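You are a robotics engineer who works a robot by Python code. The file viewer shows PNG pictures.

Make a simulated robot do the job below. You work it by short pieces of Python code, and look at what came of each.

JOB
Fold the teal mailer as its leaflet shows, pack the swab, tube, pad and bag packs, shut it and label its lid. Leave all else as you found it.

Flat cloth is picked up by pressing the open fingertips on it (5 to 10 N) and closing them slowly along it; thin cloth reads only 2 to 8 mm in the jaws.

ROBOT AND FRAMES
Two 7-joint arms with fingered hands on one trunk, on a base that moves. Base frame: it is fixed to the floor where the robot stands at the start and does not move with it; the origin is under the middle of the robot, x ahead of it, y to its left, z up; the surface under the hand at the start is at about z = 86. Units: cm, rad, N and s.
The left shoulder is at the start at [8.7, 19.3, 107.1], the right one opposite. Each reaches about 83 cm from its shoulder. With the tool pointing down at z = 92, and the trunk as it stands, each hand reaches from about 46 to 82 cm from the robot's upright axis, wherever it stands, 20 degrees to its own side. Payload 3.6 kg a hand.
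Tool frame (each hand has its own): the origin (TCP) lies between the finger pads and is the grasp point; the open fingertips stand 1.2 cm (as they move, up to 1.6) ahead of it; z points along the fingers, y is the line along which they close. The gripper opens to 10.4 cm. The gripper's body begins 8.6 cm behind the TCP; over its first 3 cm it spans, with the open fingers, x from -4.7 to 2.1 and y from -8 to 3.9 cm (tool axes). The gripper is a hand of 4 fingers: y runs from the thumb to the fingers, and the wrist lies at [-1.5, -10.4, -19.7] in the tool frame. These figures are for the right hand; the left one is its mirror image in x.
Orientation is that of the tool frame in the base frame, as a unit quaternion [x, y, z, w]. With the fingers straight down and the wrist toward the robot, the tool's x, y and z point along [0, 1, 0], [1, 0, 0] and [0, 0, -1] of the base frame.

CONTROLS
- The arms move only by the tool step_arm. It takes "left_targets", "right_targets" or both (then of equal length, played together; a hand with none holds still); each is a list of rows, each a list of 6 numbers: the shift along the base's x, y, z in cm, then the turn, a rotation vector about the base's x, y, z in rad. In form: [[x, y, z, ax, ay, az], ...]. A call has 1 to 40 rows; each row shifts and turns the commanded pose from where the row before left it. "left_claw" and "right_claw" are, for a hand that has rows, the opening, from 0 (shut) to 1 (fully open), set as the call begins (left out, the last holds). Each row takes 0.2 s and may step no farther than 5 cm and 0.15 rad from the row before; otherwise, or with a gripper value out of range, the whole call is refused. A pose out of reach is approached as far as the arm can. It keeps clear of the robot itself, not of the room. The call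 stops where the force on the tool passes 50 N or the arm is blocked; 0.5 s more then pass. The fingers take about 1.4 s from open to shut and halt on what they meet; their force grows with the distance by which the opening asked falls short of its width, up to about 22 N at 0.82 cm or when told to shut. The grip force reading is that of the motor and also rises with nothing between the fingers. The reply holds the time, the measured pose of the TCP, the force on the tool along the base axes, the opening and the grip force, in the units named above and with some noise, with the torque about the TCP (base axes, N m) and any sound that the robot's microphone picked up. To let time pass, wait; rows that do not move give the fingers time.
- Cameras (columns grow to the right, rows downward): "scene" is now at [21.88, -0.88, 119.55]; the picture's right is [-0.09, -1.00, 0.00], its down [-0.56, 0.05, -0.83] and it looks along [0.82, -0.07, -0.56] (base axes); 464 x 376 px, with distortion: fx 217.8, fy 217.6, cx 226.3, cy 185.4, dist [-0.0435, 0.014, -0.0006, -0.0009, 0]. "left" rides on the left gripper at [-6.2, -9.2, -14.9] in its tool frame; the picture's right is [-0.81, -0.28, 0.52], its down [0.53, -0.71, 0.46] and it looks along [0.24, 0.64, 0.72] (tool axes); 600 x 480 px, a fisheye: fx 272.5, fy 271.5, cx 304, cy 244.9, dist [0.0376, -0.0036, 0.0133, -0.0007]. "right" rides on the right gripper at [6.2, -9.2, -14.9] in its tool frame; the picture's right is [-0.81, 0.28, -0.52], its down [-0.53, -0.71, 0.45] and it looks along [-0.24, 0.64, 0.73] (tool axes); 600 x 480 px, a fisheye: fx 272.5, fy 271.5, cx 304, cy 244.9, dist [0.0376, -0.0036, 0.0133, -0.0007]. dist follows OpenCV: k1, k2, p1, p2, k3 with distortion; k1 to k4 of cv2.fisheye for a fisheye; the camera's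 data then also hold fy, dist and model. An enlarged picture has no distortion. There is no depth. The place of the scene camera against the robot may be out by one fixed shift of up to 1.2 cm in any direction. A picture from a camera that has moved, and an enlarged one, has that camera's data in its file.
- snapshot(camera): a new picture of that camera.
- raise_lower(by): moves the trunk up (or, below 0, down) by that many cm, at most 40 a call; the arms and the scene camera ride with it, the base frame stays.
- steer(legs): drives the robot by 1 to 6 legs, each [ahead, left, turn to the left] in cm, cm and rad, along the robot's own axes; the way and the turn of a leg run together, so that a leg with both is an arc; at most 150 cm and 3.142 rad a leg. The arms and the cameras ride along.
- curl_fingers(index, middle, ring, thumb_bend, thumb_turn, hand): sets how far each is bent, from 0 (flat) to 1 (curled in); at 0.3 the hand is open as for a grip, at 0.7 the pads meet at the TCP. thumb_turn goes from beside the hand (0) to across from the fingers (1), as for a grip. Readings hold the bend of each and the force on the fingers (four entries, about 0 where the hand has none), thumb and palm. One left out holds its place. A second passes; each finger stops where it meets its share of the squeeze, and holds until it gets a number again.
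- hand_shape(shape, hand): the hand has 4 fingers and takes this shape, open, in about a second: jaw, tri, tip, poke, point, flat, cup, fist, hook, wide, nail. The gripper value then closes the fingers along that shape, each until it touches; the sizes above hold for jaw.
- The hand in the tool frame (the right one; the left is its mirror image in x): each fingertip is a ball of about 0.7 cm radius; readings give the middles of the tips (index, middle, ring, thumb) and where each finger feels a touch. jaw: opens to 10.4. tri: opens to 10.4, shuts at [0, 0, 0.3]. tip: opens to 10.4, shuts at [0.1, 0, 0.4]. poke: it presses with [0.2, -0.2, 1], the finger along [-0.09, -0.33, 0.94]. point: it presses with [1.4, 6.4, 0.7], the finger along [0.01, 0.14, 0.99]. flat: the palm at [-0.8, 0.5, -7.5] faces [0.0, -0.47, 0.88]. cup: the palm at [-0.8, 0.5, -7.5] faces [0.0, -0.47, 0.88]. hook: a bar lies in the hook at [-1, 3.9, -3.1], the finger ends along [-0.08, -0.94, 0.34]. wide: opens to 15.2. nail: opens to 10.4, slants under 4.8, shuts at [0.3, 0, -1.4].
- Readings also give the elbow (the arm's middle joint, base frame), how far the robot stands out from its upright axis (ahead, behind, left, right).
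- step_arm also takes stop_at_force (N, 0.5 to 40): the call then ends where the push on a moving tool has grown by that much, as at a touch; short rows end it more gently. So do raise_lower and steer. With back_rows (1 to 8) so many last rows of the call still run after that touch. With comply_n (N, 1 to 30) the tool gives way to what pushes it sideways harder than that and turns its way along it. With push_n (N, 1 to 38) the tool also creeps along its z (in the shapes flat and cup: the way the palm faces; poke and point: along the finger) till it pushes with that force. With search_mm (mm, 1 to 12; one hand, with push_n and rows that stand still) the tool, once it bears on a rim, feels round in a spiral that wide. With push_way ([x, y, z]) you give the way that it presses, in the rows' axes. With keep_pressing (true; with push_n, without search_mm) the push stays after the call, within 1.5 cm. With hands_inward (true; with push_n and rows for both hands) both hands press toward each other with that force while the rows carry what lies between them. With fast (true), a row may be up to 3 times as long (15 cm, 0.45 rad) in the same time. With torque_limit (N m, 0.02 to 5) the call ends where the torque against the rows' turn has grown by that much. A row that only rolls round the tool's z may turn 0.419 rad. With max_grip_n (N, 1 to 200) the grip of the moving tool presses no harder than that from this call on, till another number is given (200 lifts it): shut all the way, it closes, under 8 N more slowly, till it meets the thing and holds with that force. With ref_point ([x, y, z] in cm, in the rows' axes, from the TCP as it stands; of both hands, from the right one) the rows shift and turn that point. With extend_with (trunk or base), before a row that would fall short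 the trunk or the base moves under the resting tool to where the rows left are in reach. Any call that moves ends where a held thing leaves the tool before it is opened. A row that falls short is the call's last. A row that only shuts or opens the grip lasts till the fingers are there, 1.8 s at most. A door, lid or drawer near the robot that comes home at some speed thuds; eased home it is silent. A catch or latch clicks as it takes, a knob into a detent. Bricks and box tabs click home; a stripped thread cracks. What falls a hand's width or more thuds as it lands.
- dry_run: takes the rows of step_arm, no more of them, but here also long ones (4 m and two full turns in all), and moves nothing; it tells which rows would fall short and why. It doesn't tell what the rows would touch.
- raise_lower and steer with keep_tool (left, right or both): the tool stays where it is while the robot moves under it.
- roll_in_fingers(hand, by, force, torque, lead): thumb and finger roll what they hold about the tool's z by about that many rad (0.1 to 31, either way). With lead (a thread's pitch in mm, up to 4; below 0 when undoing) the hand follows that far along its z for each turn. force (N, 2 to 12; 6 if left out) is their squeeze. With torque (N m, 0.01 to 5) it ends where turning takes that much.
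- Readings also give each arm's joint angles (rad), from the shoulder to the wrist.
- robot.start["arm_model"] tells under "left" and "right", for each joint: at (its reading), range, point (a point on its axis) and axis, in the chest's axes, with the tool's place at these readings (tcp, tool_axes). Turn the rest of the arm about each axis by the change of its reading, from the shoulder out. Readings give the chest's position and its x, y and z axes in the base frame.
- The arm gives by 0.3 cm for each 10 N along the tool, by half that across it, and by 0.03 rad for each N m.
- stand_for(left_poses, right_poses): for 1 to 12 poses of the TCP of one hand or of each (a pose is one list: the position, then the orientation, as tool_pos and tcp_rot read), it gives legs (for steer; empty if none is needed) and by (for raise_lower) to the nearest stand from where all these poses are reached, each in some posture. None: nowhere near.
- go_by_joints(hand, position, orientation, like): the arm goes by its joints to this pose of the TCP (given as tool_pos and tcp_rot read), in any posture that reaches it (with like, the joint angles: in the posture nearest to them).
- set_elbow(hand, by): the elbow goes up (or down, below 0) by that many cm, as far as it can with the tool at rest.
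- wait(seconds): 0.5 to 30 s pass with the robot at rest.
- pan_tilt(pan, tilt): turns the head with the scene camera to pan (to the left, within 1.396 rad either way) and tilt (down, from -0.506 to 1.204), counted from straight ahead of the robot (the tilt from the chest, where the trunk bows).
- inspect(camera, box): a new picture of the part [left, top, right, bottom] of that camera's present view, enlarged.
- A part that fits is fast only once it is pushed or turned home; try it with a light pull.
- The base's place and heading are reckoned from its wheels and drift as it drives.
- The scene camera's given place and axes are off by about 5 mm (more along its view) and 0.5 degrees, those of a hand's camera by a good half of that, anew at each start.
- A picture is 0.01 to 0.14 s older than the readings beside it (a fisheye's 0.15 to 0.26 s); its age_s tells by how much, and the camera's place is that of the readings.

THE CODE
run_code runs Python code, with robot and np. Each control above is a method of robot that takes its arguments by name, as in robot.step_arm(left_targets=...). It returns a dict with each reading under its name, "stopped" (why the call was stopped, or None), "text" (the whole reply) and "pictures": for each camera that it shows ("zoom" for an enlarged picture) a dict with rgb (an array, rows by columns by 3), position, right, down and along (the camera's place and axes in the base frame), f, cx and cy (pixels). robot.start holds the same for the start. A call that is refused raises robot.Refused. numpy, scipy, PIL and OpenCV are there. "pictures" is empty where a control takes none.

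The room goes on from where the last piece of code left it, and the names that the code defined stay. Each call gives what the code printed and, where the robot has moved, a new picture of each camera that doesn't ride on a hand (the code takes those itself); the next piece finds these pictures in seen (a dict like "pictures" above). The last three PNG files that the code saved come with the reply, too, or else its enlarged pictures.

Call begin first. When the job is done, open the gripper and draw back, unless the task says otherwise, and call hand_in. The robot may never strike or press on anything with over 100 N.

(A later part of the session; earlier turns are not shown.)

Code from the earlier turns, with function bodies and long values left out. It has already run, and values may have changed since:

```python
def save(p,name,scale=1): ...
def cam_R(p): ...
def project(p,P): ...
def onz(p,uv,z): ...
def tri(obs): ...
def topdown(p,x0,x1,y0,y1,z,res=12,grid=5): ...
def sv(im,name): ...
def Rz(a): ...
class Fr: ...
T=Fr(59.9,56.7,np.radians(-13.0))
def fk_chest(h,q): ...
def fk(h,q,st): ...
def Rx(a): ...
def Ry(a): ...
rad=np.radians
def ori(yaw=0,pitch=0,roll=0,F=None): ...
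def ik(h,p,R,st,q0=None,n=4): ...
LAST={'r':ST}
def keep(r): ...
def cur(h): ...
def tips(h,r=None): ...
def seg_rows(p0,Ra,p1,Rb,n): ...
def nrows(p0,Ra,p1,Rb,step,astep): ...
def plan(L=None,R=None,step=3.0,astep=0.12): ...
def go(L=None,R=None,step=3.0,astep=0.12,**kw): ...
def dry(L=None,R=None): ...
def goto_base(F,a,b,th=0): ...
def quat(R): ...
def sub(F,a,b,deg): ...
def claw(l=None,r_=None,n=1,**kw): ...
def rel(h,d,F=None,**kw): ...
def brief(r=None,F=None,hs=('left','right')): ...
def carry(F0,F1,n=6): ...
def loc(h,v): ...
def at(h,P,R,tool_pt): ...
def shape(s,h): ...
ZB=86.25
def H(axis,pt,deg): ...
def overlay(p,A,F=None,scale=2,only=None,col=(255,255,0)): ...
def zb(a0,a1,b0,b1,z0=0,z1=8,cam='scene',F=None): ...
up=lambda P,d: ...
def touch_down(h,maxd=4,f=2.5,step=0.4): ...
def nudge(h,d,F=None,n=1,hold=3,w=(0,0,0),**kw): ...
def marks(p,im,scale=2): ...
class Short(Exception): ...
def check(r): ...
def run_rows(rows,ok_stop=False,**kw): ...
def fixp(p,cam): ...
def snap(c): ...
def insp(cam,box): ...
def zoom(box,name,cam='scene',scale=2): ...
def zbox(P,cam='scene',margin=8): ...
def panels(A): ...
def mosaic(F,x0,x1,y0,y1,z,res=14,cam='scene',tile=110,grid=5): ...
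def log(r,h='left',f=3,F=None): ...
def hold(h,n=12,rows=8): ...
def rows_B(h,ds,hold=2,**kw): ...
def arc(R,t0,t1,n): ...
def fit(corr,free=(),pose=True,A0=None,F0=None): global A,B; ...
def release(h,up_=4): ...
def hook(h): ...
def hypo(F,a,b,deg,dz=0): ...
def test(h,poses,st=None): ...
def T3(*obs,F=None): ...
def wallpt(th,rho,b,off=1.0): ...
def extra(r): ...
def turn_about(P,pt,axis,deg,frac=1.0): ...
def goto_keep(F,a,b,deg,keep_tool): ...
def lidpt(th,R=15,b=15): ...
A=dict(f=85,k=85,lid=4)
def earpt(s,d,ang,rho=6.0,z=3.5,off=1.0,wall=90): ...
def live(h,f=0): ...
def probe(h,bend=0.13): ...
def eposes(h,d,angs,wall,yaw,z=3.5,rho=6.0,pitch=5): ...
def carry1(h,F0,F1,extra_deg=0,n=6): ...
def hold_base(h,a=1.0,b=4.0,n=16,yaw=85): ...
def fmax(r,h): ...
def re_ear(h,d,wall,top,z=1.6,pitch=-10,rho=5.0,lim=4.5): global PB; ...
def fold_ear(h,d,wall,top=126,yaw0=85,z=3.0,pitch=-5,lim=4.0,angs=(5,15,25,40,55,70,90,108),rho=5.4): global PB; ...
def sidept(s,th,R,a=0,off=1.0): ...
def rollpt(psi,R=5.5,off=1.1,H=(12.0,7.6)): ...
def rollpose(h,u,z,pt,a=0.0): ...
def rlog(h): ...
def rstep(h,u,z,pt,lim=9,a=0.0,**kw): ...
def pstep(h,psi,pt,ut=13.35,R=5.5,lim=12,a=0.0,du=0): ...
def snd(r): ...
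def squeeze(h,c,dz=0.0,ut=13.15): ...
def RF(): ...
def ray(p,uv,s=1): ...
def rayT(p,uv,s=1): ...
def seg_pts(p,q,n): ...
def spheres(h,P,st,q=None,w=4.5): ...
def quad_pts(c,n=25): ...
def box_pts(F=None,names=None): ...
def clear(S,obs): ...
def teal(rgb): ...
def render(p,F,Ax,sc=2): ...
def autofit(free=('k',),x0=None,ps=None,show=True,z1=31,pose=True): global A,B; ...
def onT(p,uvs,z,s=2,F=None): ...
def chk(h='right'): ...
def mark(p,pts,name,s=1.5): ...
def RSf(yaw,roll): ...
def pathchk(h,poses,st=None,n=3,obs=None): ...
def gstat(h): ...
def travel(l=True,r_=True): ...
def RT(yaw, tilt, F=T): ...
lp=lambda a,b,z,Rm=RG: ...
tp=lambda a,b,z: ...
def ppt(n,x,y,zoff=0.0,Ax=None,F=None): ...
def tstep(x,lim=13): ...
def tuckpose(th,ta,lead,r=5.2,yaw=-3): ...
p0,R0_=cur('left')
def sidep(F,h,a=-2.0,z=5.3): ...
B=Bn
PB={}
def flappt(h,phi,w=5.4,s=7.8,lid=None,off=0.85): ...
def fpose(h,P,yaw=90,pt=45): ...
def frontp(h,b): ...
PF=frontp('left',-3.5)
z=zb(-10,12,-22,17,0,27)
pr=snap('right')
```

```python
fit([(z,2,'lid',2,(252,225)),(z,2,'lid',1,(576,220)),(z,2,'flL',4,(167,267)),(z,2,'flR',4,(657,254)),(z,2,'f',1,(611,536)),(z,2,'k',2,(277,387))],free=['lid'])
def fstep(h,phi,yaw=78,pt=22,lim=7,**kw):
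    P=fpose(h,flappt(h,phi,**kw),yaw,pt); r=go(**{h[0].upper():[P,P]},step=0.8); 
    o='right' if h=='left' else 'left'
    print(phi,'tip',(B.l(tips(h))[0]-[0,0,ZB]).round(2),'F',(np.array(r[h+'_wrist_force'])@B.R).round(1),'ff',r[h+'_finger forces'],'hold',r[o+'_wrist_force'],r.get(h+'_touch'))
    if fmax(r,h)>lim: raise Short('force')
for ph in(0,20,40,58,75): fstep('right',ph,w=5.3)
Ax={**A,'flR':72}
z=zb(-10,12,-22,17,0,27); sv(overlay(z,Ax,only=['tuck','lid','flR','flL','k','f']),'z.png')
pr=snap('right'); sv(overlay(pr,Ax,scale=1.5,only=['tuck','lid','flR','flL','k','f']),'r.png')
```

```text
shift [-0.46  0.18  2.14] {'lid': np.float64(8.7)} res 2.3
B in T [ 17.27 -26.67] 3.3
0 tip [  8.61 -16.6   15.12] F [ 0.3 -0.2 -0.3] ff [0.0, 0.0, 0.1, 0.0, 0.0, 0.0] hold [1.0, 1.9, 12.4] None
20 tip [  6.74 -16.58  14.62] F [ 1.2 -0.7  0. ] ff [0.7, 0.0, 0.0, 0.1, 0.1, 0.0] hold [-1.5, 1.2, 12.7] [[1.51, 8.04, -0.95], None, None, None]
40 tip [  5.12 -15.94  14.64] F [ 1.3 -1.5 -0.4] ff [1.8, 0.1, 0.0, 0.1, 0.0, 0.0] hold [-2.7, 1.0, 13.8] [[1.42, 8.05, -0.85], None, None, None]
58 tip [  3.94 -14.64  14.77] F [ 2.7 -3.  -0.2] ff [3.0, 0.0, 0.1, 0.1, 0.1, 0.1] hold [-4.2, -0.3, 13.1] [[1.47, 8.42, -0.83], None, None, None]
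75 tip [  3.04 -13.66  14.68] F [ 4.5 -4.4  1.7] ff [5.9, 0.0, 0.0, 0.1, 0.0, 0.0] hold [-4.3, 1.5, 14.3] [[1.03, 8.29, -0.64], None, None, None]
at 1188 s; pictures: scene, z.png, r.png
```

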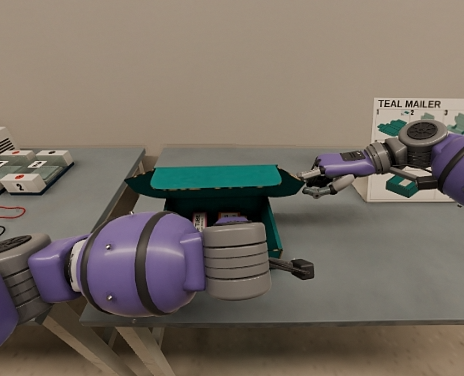

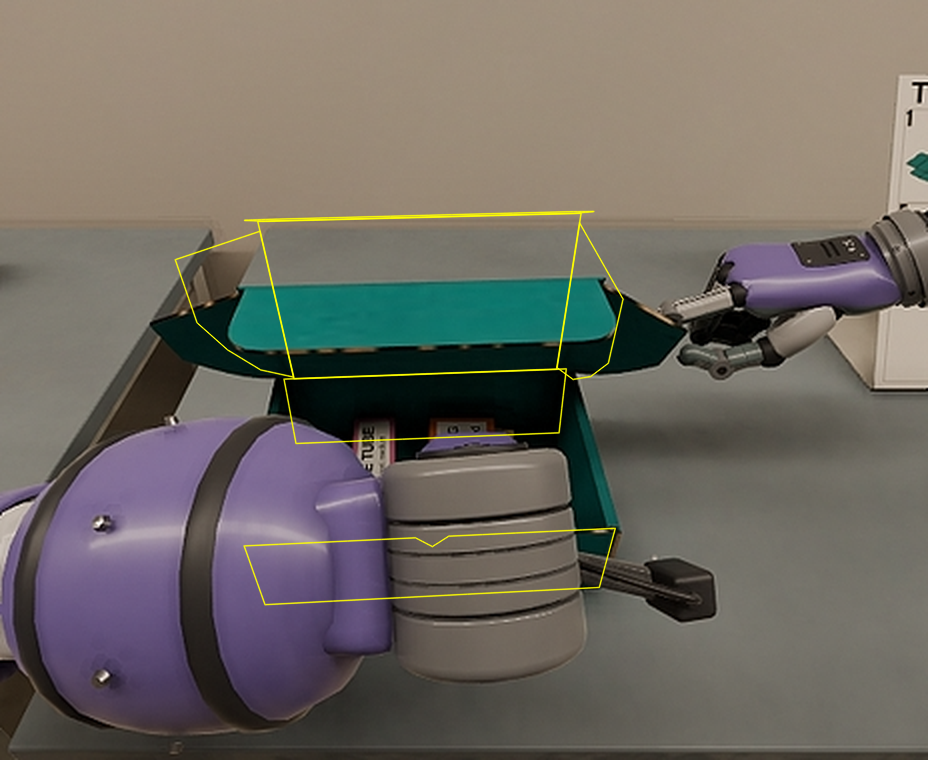

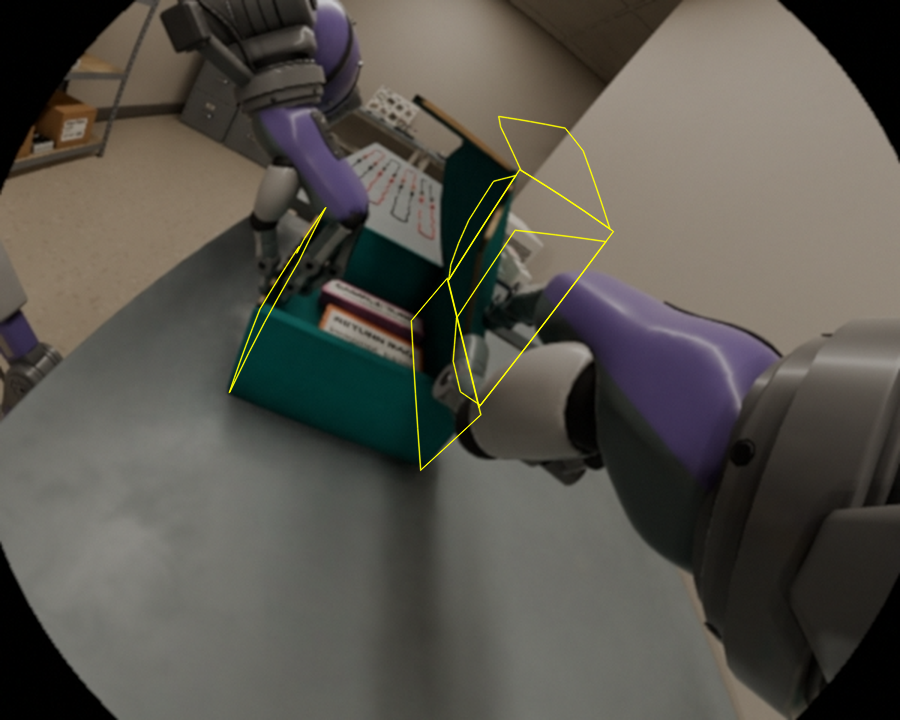

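```python
for ph in(58,40,20,0): fstep('right',ph,w=5.5,lim=10)
go(R=[fpose('right',flappt('right',0,w=11,off=1.5),78,22),(B.w([-4,-32,102]),ori(70,10,F=B))],step=2)
r=nudge('left',[0,0,0.3],hold=1); claw(l=0.4,n=3)
p0,R0_=cur('left'); go(L=[(p0+B.R@[-0.5,0,6],R0_),(B.w([-10,10,101]),ori(-45,6,F=B)),(B.w([-8,28,103]),ori(-70,0,F=B))],step=2)
ps=autofit(free=('lid','tuck','flR','flL'),ps=[zb(-10,12,-19,19,0,31)])
pr=snap('right'); sv(overlay(pr,A,scale=1.5,only=['tuck','lid','flR','flL','k','f']),'r.png')
```

```text
58 tip [  3.43 -14.5   14.61] F [1.5 0.6 1. ] ff [2.4, 0.1, 0.1, 0.1, 0.0, 0.0] hold [-2.2, 1.7, 13.3] [[1.23, 8.28, -0.77], None, None, None]
40 tip [  4.83 -15.91  14.87] F [ 0.8  0.2 -0.1] ff [0.9, 0.0, 0.1, 0.0, 0.0, 0.1] hold [-1.1, -0.2, 12.9] [[1.54, 8.22, -0.86], None, None, None]
20 tip [  6.24 -16.69  14.98] F [ 0.9 -0.4 -0.3] ff [0.1, 0.1, 0.1, 0.0, 0.0, 0.0] hold [0.2, -0.9, 12.6] None
0 tip [  8.66 -16.62  15.08] F [ 0.2 -1.2  0.6] ff [0.0, 0.0, 0.0, 0.1, 0.1, 0.1] hold [-0.3, 0.0, 12.4] None
  >> right hand out of reach, approached as far as the arm can : row 3 (row 3: the arm is stretched; short by 1.5 cm and 0.0 rad)
Traceback (most recent call last):
  File "code178", line 2, in <module>
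    go(R=[fpose('right',flappt('right',0,w=11,off=1.5),78,22),(B.w([-4,-32,102]),ori(70,10,F=B))],step=2)
    ~~^^^^^^^^^^^^^^^^^^^^^^^^^^^^^^^^^^^^^^^^^^^^^^^^^^^^^^^^^^^^^^^^^^^^^^^^^^^^^^^^^^^^^^^^^^^^^^^^^^^
  File "code14", line 45, in go
    return run_rows(plan(L,R,step,astep),**kw)
  File "code29", line 15, in run_rows
    check(r)
    ~~~~~^^^
  File "code29", line 6, in check
    print('  >>',k,':',r[k]); raise Short(k)
                              ^^^^^^^^^^^^^^
Short: right hand out of reach, approached as far as the arm can
at 1194 s; pictures: scene
```

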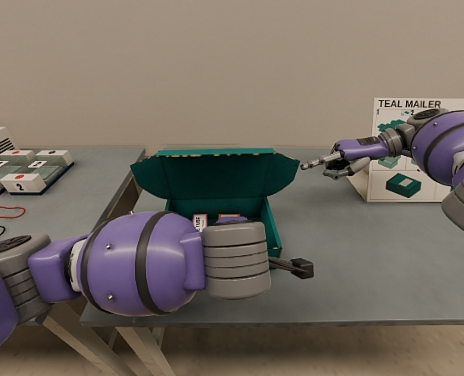

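```python
print(B.l(cur('right')[0]))
r=nudge('left',[0,0,0.3],hold=1); claw(l=0.4,n=3)
p0,R0_=cur('left'); go(L=[(p0+B.R@[-0.5,0,6],R0_),(B.w([-10,10,101]),ori(-45,6,F=B)),(B.w([-8,28,103]),ori(-70,0,F=B))],step=2)
A.update(lid=17)
ps=autofit(free=('lid','tuck','flR','flL'),ps=[zb(-10,12,-19,19,0,31)])
pr=snap('right'); sv(overlay(pr,A,scale=1.5,only=['tuck','lid','flR','flL','k','f']),'r.png')
```

```text
[  8.65 -27.96  97.15]
shift [0.05 0.25 1.11] {'lid': np.float64(16.0), 'tuck': np.float64(49.7), 'flR': np.float64(8.6), 'flL': np.float64(8.5)} miss 0.201 B in T [ 17.31 -26.41] 4.4
at 1201 s; pictures: scene, fit.png, r.png
```

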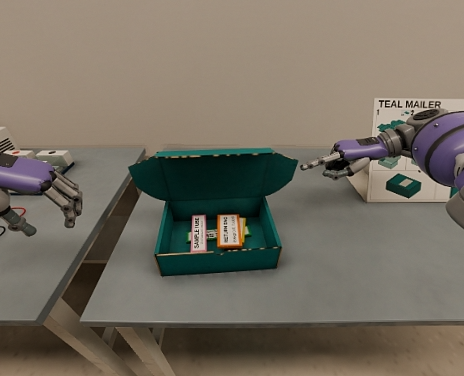

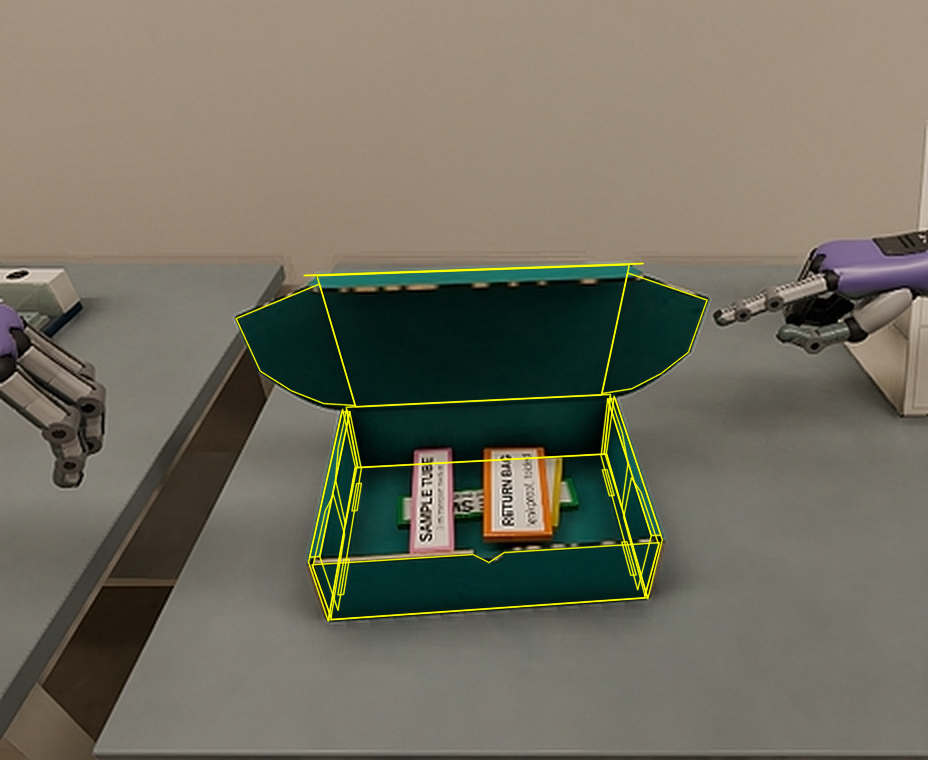

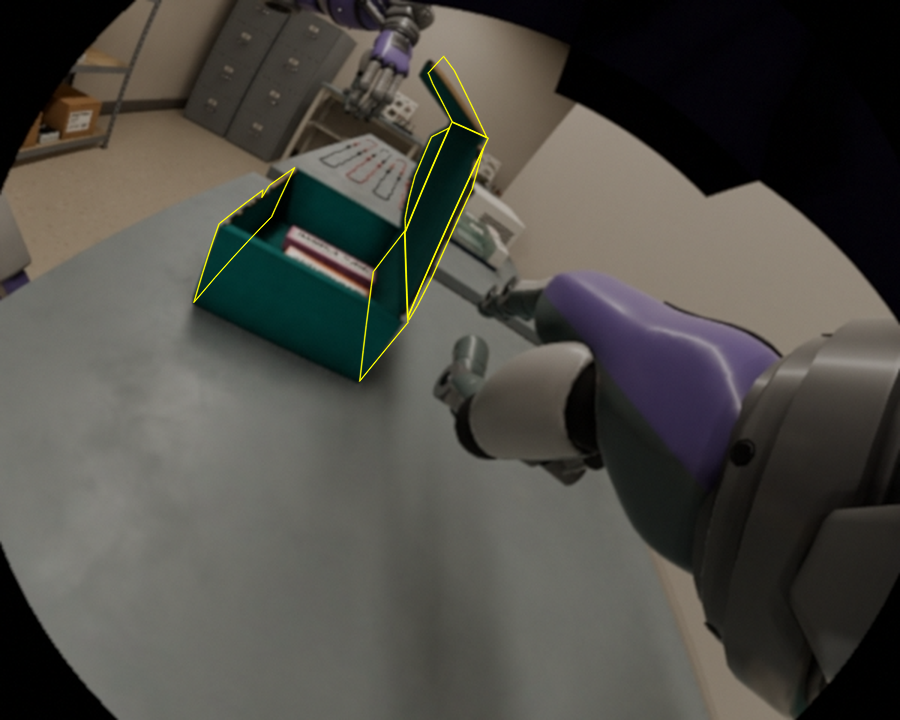

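```python
A.update(tuck=57,flR=3,flL=0)
def handR(h,ph,th=-10):
    sg=1 if h=='left' else -1; t=rad(th); f=rad(ph); m=np.array([-np.cos(t),0,-np.sin(t)]); o=np.array([0,sg,0.])
    ew=np.cos(f)*o+np.sin(f)*m; n=-np.cos(f)*m+np.sin(f)*o
    return B.R@np.c_[np.cross(n,-ew),n,-ew]
def pinchp(h,lid,phi,ph,th=-10,w=5.2,s=10.8,back=0):
    P=flappt(h,phi,w=w,s=s,lid=lid,off=0); Rm=handR(h,ph,th); return at(h,P-Rm[:,2]*back,Rm,[0,0,0.38])
SEQ=[(16,0,20,-10),(13,18,42,-10),(11,35,58,-10),(10,55,65,-10),(10,75,68,-10),(10,94,68,-10),(25,94,68,-10),(38,94,68,-10),(49,94,68,-10)]
for st in [hypo(B,-57,0,0),hypo(B,-61,0,0)]:
    for h in('right','left'): test(h,[pinchp(h,*SEQ[0],back=7)]+[pinchp(h,*x) for x in SEQ],st)
print(B.l([*LAST['r']['robot x, y, heading'][:2],0]))
```

```text
right [  3.65 -23.34 104.41] FAIL 2.756 [ 1.24 -0.38 -2.3   0.05  1.2  -1.   -2.98]
right [  6.01 -16.76 104.  ] ok 0.02 [ 1.59  1.1  -1.34  1.75 -0.29 -0.05 -2.98]
right [  4.87 -16.43 103.87] ok 0.25 [ 2.12  1.05 -2.03  2.05 -0.28 -0.82 -2.76]
right [  3.81 -15.67 103.82] ok 0.23 [ 2.17  0.87 -2.1   2.15 -0.1  -1.34 -2.77]
right [  2.71 -14.37 103.76] ok 0.28 [ 2.19  0.72 -2.13  2.17  0.01 -1.59 -2.72]
right [  1.96 -12.74 103.68] ok 0.30 [ 2.22  0.61 -2.17  2.17  0.09 -1.71 -2.66]
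right [  1.8  -11.05 103.66] ok 0.27 [ 2.24  0.54 -2.18  2.15  0.14 -1.74 -2.62]
right [ -0.59 -11.05 101.7 ] ok 0.18 [ 2.18  0.53 -2.2   2.21  0.09 -1.83 -2.59]
right [ -2.19 -11.05  99.55] ok 0.13 [ 2.1   0.54 -2.2   2.22  0.01 -1.88 -2.59]
right [ -3.14 -11.05  97.49] ok 0.10 [ 2.    0.55 -2.18  2.21 -0.07 -1.91 -2.61]
left [  3.65  23.34 104.41] ok 0.79 [ 1.03  1.15 -0.61  1.73  2.06 -0.26  0.81]
left [  6.01  16.76 104.  ] ok 0.77 [ 1.32  1.07 -0.97  1.74  1.31 -0.13  1.59]
left [  4.87  16.43 103.87] ok 0.46 [ 0.78  0.49 -0.17  2.05  0.31 -0.82  1.88]
left [  3.81  15.67 103.82] ok 0.36 [ 0.72  0.15 -0.15  2.16 -0.19 -1.02  1.87]
left [  2.71  14.37 103.76] ok 0.33 [ 0.71  0.06 -0.23  2.18 -0.46 -1.09  1.95]
left [  1.96  12.74 103.68] ok 0.33 [ 0.7   0.02 -0.32  2.18 -0.6  -1.14  2.02]
left [  1.8   11.05 103.66] ok 0.35 [ 0.71  0.01 -0.37  2.17 -0.66 -1.16  2.05]
left [ -0.59  11.05 101.7 ] ok 0.29 [ 0.61  0.02 -0.38  2.22 -0.7  -1.12  2.08]
left [-2.19 11.05 99.55] ok 0.28 [ 0.51  0.01 -0.38  2.23 -0.75 -1.05  2.11]
left [-3.14 11.05 97.49] ok 0.29 [ 0.44  0.   -0.38  2.22 -0.8  -0.98  2.15]
right [  3.65 -23.34 104.41] FAIL 2.735 [ 1.31 -0.38 -2.21  0.05  1.25 -0.94 -2.98]
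right [  6.01 -16.76 104.  ] ok 0.02 [ 1.66  1.   -1.38  1.56 -0.28  0.03 -2.98]
right [  4.87 -16.43 103.87] ok 0.32 [ 2.15  0.95 -2.06  1.89 -0.28 -0.75 -2.69]
right [  3.81 -15.67 103.82] ok 0.25 [ 2.19  0.8  -2.11  1.99 -0.06 -1.24 -2.75]
right [  2.71 -14.37 103.76] ok 0.28 [ 2.2   0.68 -2.13  2.02  0.04 -1.47 -2.72]
right [  1.96 -12.74 103.68] ok 0.33 [ 2.22  0.58 -2.15  2.02  0.11 -1.59 -2.68]
right [  1.8  -11.05 103.66] ok 0.35 [ 2.23  0.52 -2.16  2.01  0.15 -1.62 -2.65]
right [ -0.59 -11.05 101.7 ] ok 0.31 [ 2.18  0.53 -2.17  2.07  0.09 -1.7  -2.62]
right [ -2.19 -11.05  99.55] ok 0.26 [ 2.1   0.53 -2.17  2.09  0.03 -1.75 -2.62]
right [ -3.14 -11.05  97.49] ok 0.23 [ 2.03  0.54 -2.16  2.08 -0.04 -1.78 -2.62]
left [  3.65  23.34 104.41] ok 0.84 [ 1.15  1.02 -0.65  1.55  2.02 -0.36  0.79]
left [  6.01  16.76 104.  ] ok 0.96 [ 1.31  0.92 -0.85  1.55  1.64 -0.25  1.17]
left [  4.87  16.43 103.87] ok 0.63 [ 0.9   0.48 -0.23  1.89  0.33 -0.76  1.87]
left [  3.81  15.67 103.82] ok 0.51 [ 0.83  0.14 -0.15  2.   -0.19 -0.97  1.88]
left [  2.71  14.37 103.76] ok 0.45 [ 0.81  0.05 -0.22  2.03 -0.44 -1.04  1.97]
left [  1.96  12.74 103.68] ok 0.42 [ 0.8   0.02 -0.3   2.03 -0.58 -1.1   2.04]
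left [  1.8   11.05 103.66] ok 0.41 [ 0.81  0.   -0.34  2.02 -0.63 -1.12  2.08]
left [ -0.59  11.05 101.7 ] ok 0.41 [ 0.71  0.01 -0.35  2.08 -0.67 -1.09  2.1 ]
left [-2.19 11.05 99.55] ok 0.41 [ 0.62  0.   -0.35  2.1  -0.71 -1.03  2.13]
left [-3.14 11.05 97.49] ok 0.40 [ 0.56 -0.   -0.35  2.09 -0.76 -0.97  2.16]
[-52.66   2.83   0.  ]
at 1201 s; pictures: none, as the robot has not moved
```

```python
go(R=[(B.w([-8,-28,103]),ori(70,0,F=B))],step=2)
goto_base(B,-60,0,0)
shape('tip','left'); shape('tip','right'); claw(l=0.35,r_=0.35,n=3)
ps=autofit(free=('lid',),ps=[zb(-10,12,-19,19,0,31)],show=False)
SEQ=[(16,0,30,-10),(13,18,48,-10),(11,35,60,-10),(10,55,66,-10),(10,75,68,-10),(10,94,68,-10),(25,94,68,-10),(38,94,68,-10),(49,94,68,-10)]
def pre(h):
    sg=1 if h=='left' else -1; P=pinchp(h,*SEQ[0]); return [(P[0]+B.R@[-8,sg*8,1],handR(h,45,-25)),(P[0]+B.R@[0,sg*5,0],P[1])]
print(dry(L=pre('left')+[pinchp('left',*x) for x in SEQ],R=pre('right')+[pinchp('right',*x) for x in SEQ]))
print(LAST['r']['left_joint angles'],LAST['r']['right_joint angles'])
```

```text
base at [-60.17  -0.52] -0.3758184390374599 None
shift [-0.02 -0.09  0.16] {'lid': np.float64(16.2)} miss 0.182 B in T [ 17.29 -26.5 ] 4.5
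every row is in reach
left fingertips at the last pose, as now bent (base frame): [[71.0, 40.4, 97.3], [65.1, 40.5, 97.4], [64.0, 40.7, 96.0], [68.4, 36.1, 97.6]]
right fingertips at the last pose, as now bent (base frame): [[67.1, 14.2, 97.2], [61.4, 15.8, 97.3], [60.3, 15.9, 95.9], [65.8, 19.2, 97.5]]
[1.534, 1.401, -0.836, 1.927, 1.967, -1.297, -0.674] [2.061, 1.264, -1.414, 1.754, 2.075, -1.283, -0.831]
at 1210 s; pictures: scene, 1422_zoom.png
```

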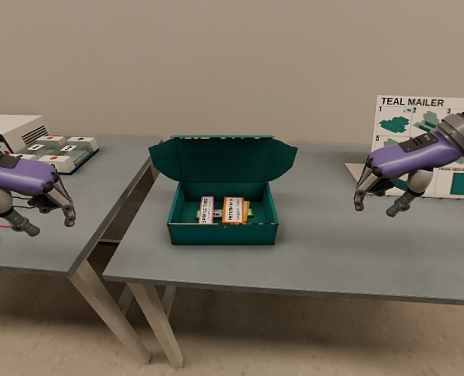

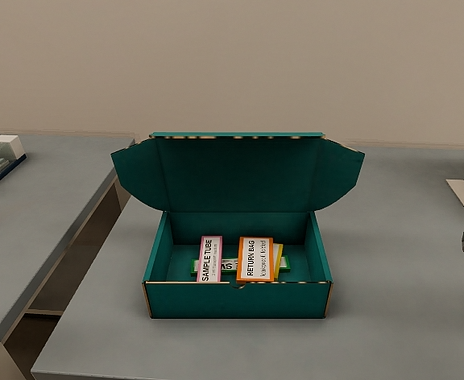

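```python
go(L=pre('left'),R=pre('right'),step=2,astep=0.1)
r=LAST['r']
for h in('left','right'): print(h,T.l(r[h+'_elbow']),r[h+'_joint angles'],B.l(tips(h))[[0,3]]-[0,0,ZB])
ON=['tuck','lid','flR','flL','k','f']
pl=snap('left'); sv(overlay(pl,A,scale=1.5,only=ON),'l.png'); pr=snap('right'); sv(overlay(pr,A,scale=1.5,only=ON),'r.png')
```

```text
left [-25.67  15.86 106.99] [1.356, 1.093, -0.977, 1.702, 0.597, -0.183, 2.316] [[ 8.16 22.81 17.3 ]
 [ 3.74 20.33 18.16]]
right [-17.6  -75.75 108.91] [1.515, 1.107, -1.189, 1.695, 0.255, -0.161, 2.719] [[  8.31 -22.71  17.3 ]
 [  3.96 -20.13  18.13]]
at 1217 s; pictures: scene, l.png, r.png
```

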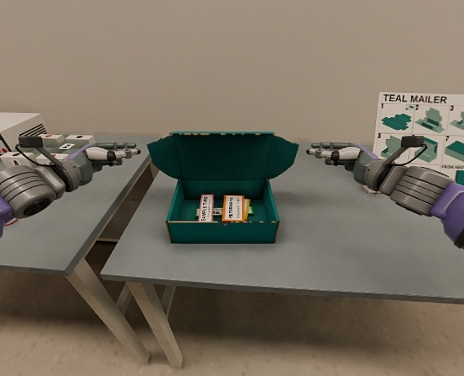

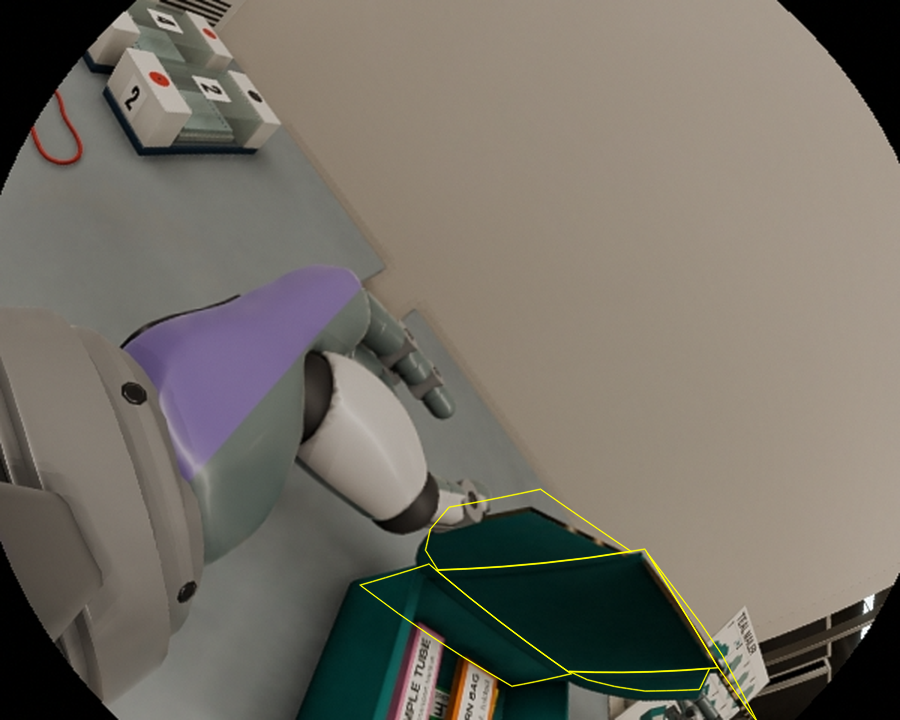

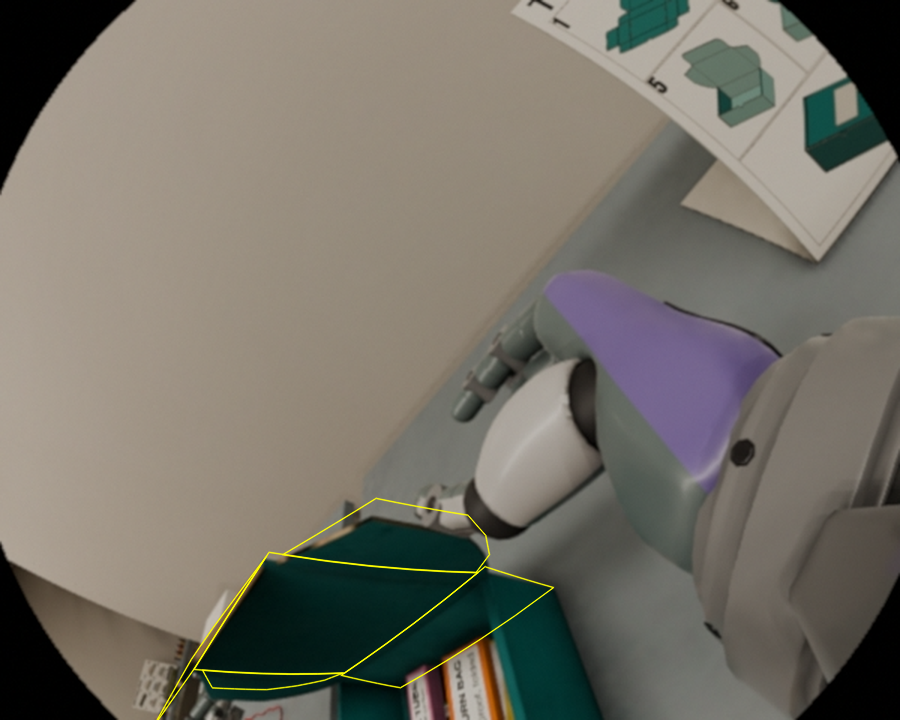

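```python
z=zb(0,10,-19,19,7,26); save(z,'z.png',2); Z1=z
Z2=zb(2,10,11,19,7,23,cam='left'); save(Z2,'l.png',1.5)
Z3=zb(2,10,-19,-11,7,23,cam='right'); save(Z3,'r.png',1.5)
```

```text
at 1217 s; pictures: z.png, l.png, r.png
```

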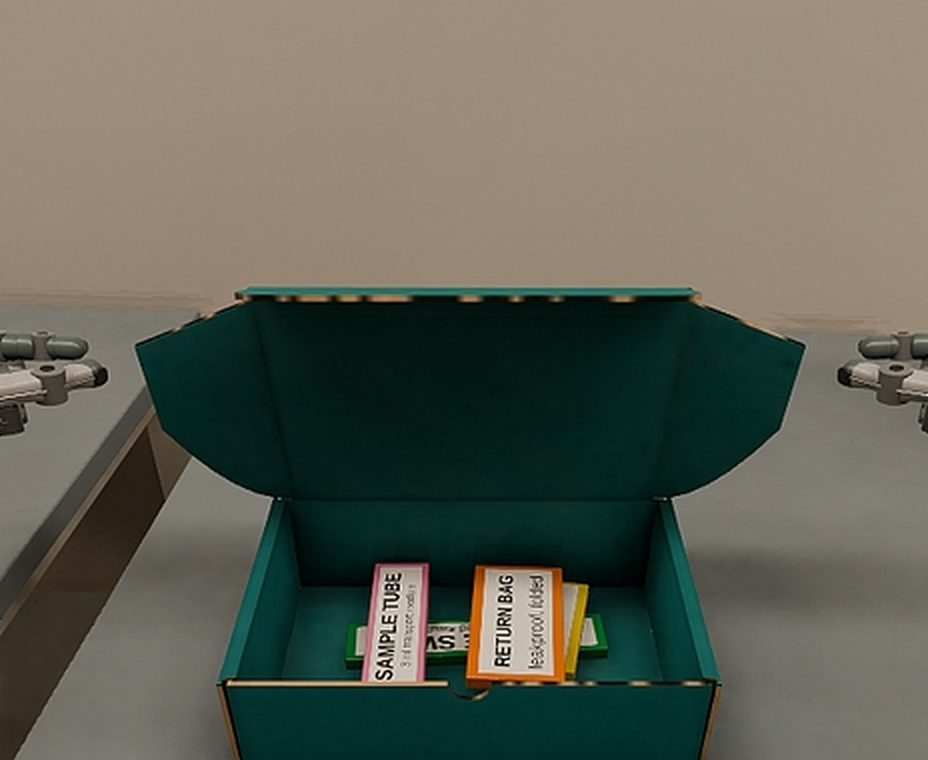

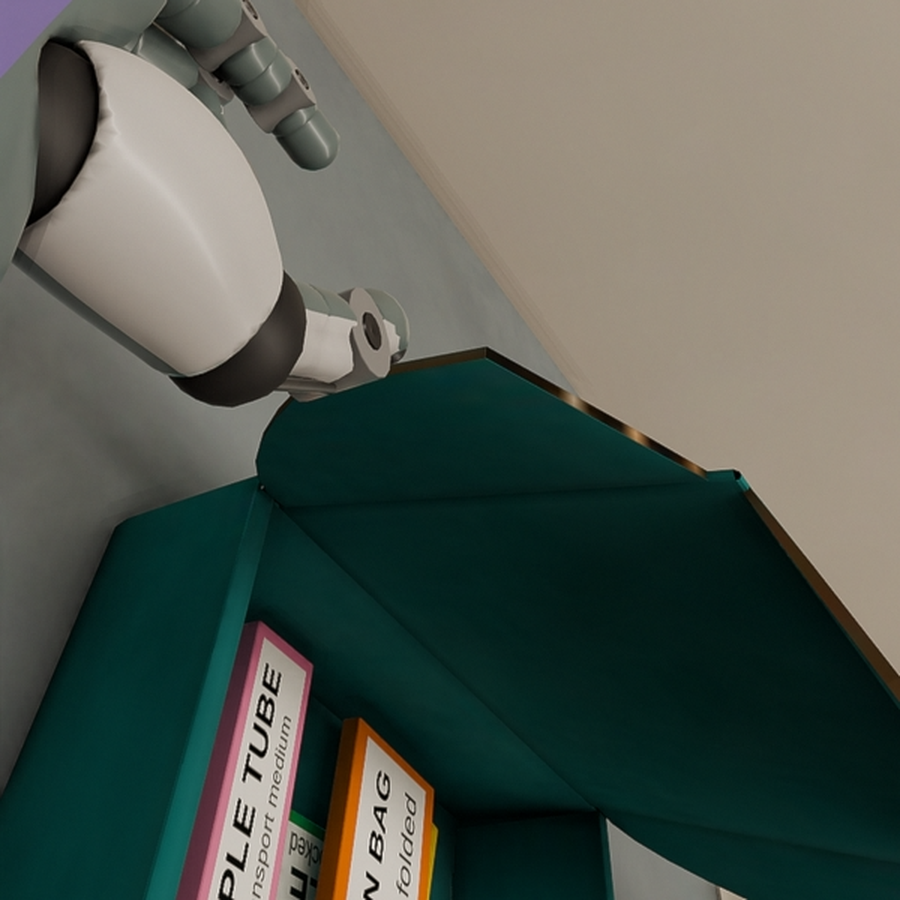

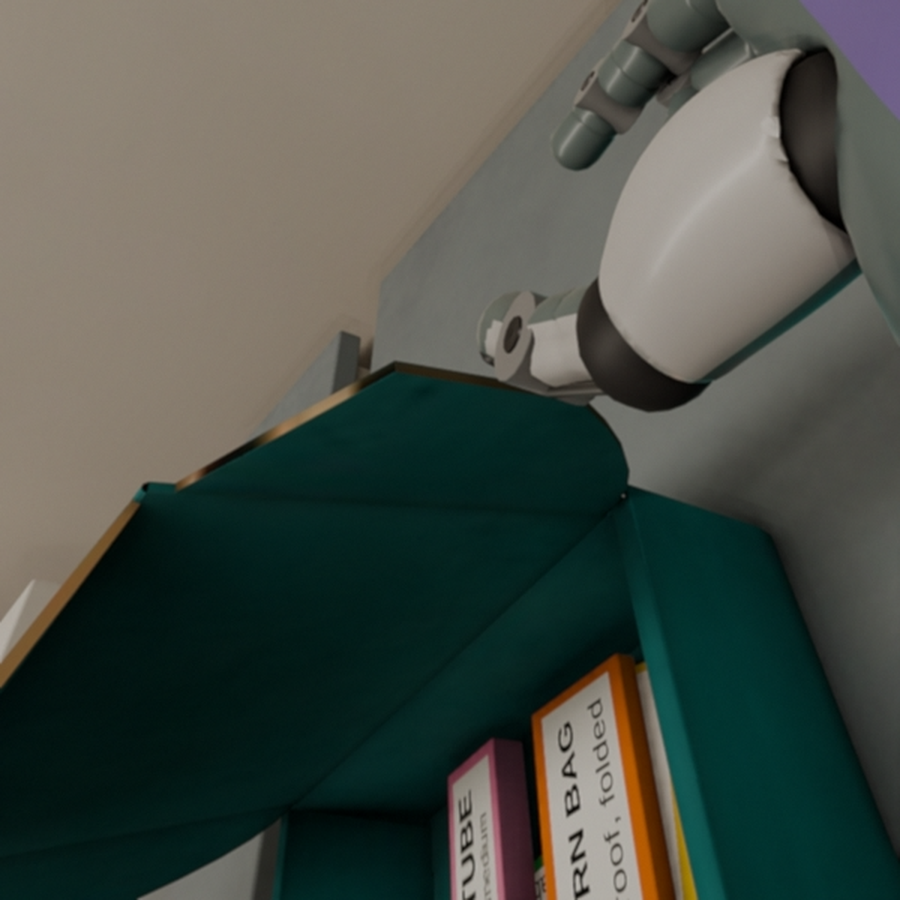

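```python
for nm,o1,o2,mod in [('L corner',(135,343),(Z2,1.5,(485,353)),('flL',4)),('R corner',(805,343),(Z3,1.5,(396,368)),('flR',4)),('L lidtop',(237,291),(Z2,1.5,(736,474)),('lid',2)),('R lidtop',(694,291),(Z3,1.5,(146,486)),('lid',1)),('L hinge',(283,499),(Z2,1.5,(276,500)),('lid',3)),('R hinge',(659,499),(Z3,1.5,(614,508)),('lid',0))]:
    print(nm,end=' '); X=T3((Z1,2,o1),o2); print('   model',panels(A)[mod[0]][1][mod[1]]+[0,0,ZB])
print(A)
```

```text
L corner [  4.77  17.64 105.45] [0.31, 0.31]
   model [  5.72  17.69 105.7 ]
R corner [  4.23 -17.5  105.84] [0.16, 0.16]
   model [  5.39 -17.68 105.63]
L lidtop [  4.6   11.72 108.58] [0.16, 0.16]
   model [  5.08  11.26 108.6 ]
R lidtop [  4.43 -11.36 108.75] [0.04, 0.04]
   model [  5.08 -11.26 108.6 ]
L hinge [ 7.55 11.87 93.53] [0.16, 0.16]
   model [ 8.39 11.26 93.55]
R hinge [  7.22 -11.67  93.85] [0.06, 0.06]
   model [  8.39 -11.26  93.55]
{'f': 88, 'k': np.float64(86.1960476506481), 'lid': np.float64(16.20251151104802), 'tuck': 57, 'flL': 0, 'flR': 3, 'feL': 90, 'feR': 90, 'keL': 90, 'keR': 90, 'oL': 90, 'oR': 90, 'sL': 88, 'sR': 88, 'iL': 92, 'iR': 92}
at 1217 s; pictures: none, as the robot has not moved
```

```python
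B=sub(B,-0.25,0.05,0); A.update(k=89.5,lid=12.5,flL=3,flR=6,f=89)
SEQ=[(12.5,4,30,-10),(9,18,48,-10),(7,35,60,-10),(6,55,66,-10),(6,75,68,-10),(6,94,68,-10),(20,94,68,-10),(33,94,68,-10),(45,94,68,-10)]
P1={h:pinchp(h,*SEQ[0]) for h in('left','right')}
go(L=[(P1['left'][0]+B.R@[0,4,0],P1['left'][1]),P1['left']],R=[(P1['right'][0]+B.R@[0,-4,0],P1['right'][1]),P1['right']],step=1)
def both():
    r=LAST['r']
    for h in('left','right'):
        t=B.l(tips(h))[[0,3]]-[0,0,ZB]; print(' ',h[0],'w',r[h+'_width'],'ff',r[h+'_finger forces'][0],r[h+'_finger forces'][4],'F',(np.array(r.get(h+'_mean force',r[h+'_wrist_force']))@B.R).round(1),'mid',t.mean(0).round(2),'q',np.round(r[h+'_joint angles'],1))
both()
Z2=zb(2,10,11,19,10,23,cam='left'); save(Z2,'l.png',1.2)
Z3=zb(2,10,-19,-11,10,23,cam='right'); save(Z3,'r.png',1.2)
z=zb(0,10,-19,19,7,26); sv(overlay(z,A,only=ON),'z.png')
```

```text
l w 3.57 ff 0.0 0.0 F [-0.1  0.2  0.6] mid [ 5.49 16.42 17.65] q [ 1.3  1.  -0.8  1.8  0.4 -0.4  2.4]
  r w 3.61 ff 0.1 0.0 F [-0.3 -0.2  0.3] mid [  5.3  -16.38  17.65] q [ 1.4  1.  -1.   1.8  0.2 -0.3  2.6]
at 1219 s; pictures: scene, l.png, r.png, z.png
```

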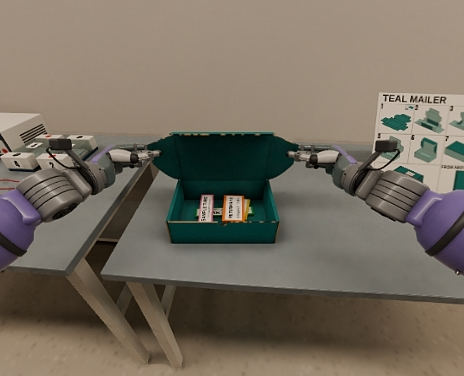

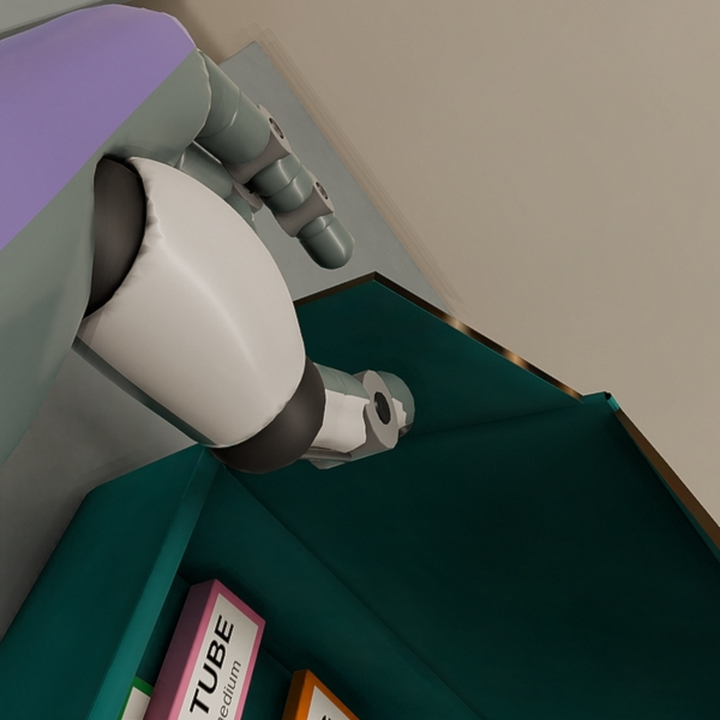

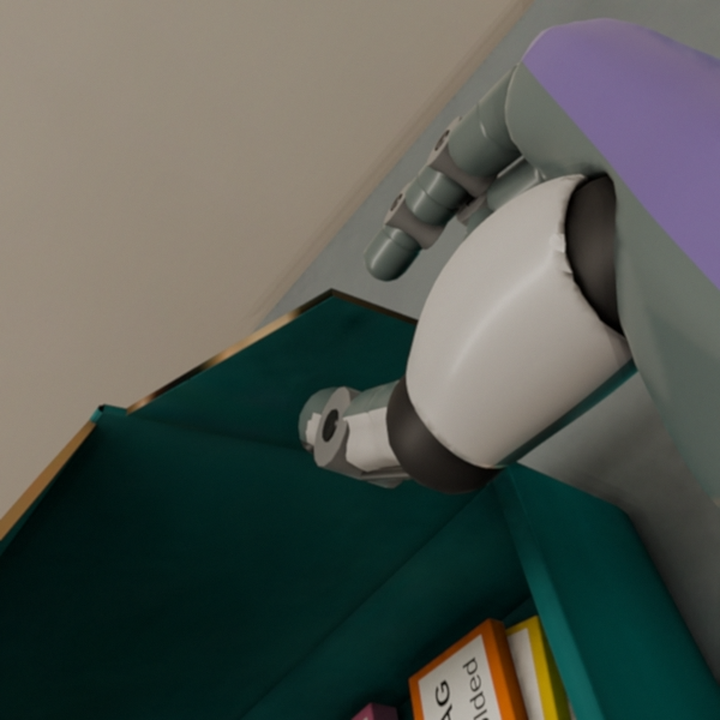

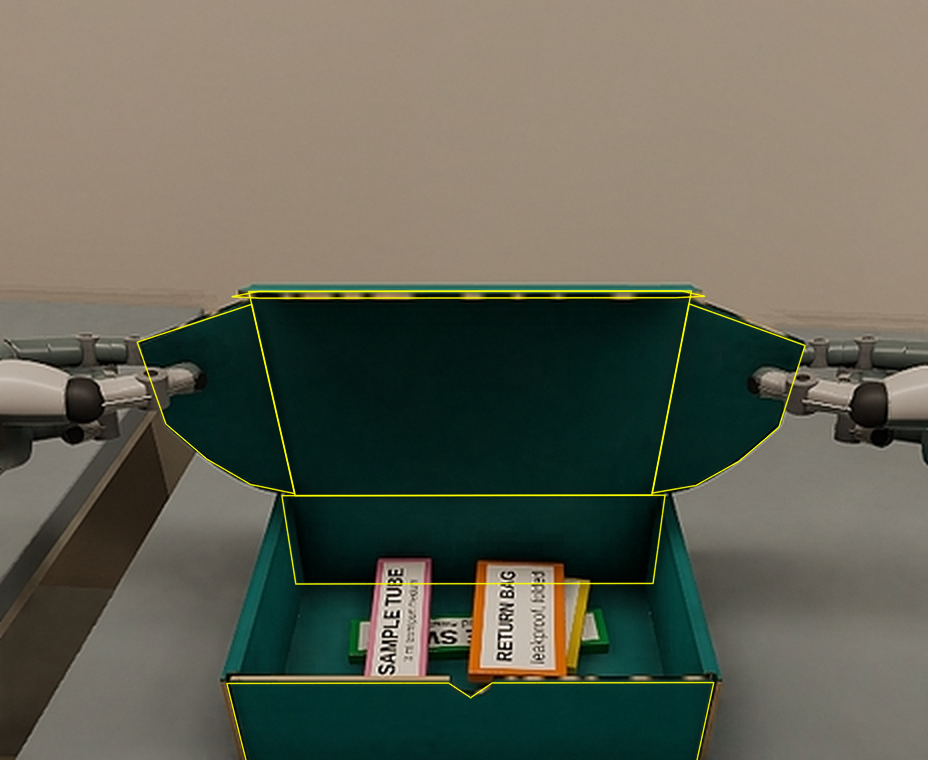

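```python
WP=4.9
def bstep(x,lim=14,w=None,**kw):
    P={h:pinchp(h,*x,w=w or WP,**kw) for h in('left','right')}
    r=go(L=[P['left']]*3,R=[P['right']]*3,step=0.6,astep=0.05); print(x); both()
    if max(np.linalg.norm(r[h+'_mean force']) for h in P)>lim: raise Short('force')
bstep(SEQ[0])
claw(l=0.0,r_=0.0,n=5,max_grip_n=200); both()
for x in SEQ[1:4]: bstep(x)
Ax={**A,'lid':6,'flL':55,'flR':55}
z=zb(-8,10,-19,19,3,26); sv(overlay(z,Ax,only=ON),'z.png')
pl=snap('left'); sv(overlay(pl,Ax,scale=1.5,only=ON),'l.png'); pr=snap('right'); sv(overlay(pr,Ax,scale=1.5,only=ON),'r.png')
```

```text
(12.5, 4, 30, -10)
  l w 3.57 ff 0.0 0.0 F [-0.5 -0.2  0.3] mid [ 5.34 16.04 17.68] q [ 1.2  1.  -0.8  1.8  0.4 -0.4  2.4]
  r w 3.61 ff 0.0 0.0 F [-0.1 -0.   0.4] mid [  5.33 -15.94  17.6 ] q [ 1.4  1.  -1.   1.8  0.2 -0.3  2.6]
  l w 0.0 ff 22.5 23.4 F [-0.3 -1.   0.1] mid [ 5.13 15.89 17.73] q [ 1.3  1.  -0.9  1.8  0.4 -0.4  2.4]
  r w 0.0 ff 20.7 21.5 F [0.  1.  0.5] mid [  5.14 -15.91  17.75] q [ 1.4  1.  -1.   1.8  0.2 -0.3  2.6]
(9, 18, 48, -10)
  l w 0.0 ff 23.6 26.8 F [-0.6 -5.9  0.1] mid [ 4.66 15.43 17.76] q [ 1.1  0.8 -0.7  2.   0.  -0.8  2.5]
  r w 0.0 ff 24.2 26.3 F [ 0.1  5.8 -0.2] mid [  4.73 -15.72  17.8 ] q [ 1.2  0.8 -0.8  2.  -0.  -0.9  2.6]
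(7, 35, 60, -10)
  l w 0.0 ff 24.0 27.2 F [-0.3 -4.7  0. ] mid [ 3.65 15.12 17.68] q [ 1.1  0.7 -0.7  2.1 -0.2 -1.2  2.6]
  r w 0.0 ff 25.0 27.3 F [ 0.1  4.7 -0.5] mid [  3.86 -14.93  17.64] q [ 1.1  0.7 -0.8  2.  -0.2 -1.2  2.6]
(6, 55, 66, -10)
  l w 0.0 ff 24.1 22.5 F [-0.2  1.6  0.2] mid [ 3.06 14.07 17.83] q [ 1.1  0.5 -0.7  2.1 -0.4 -1.4  2.6]
  r w 0.0 ff 23.9 21.5 F [ 0.2 -1.9 -0.7] mid [  2.89 -14.08  17.68] q [ 1.1  0.6 -0.8  2.1 -0.4 -1.4  2.6]
at 1227 s; pictures: scene, z.png, l.png, r.png
```

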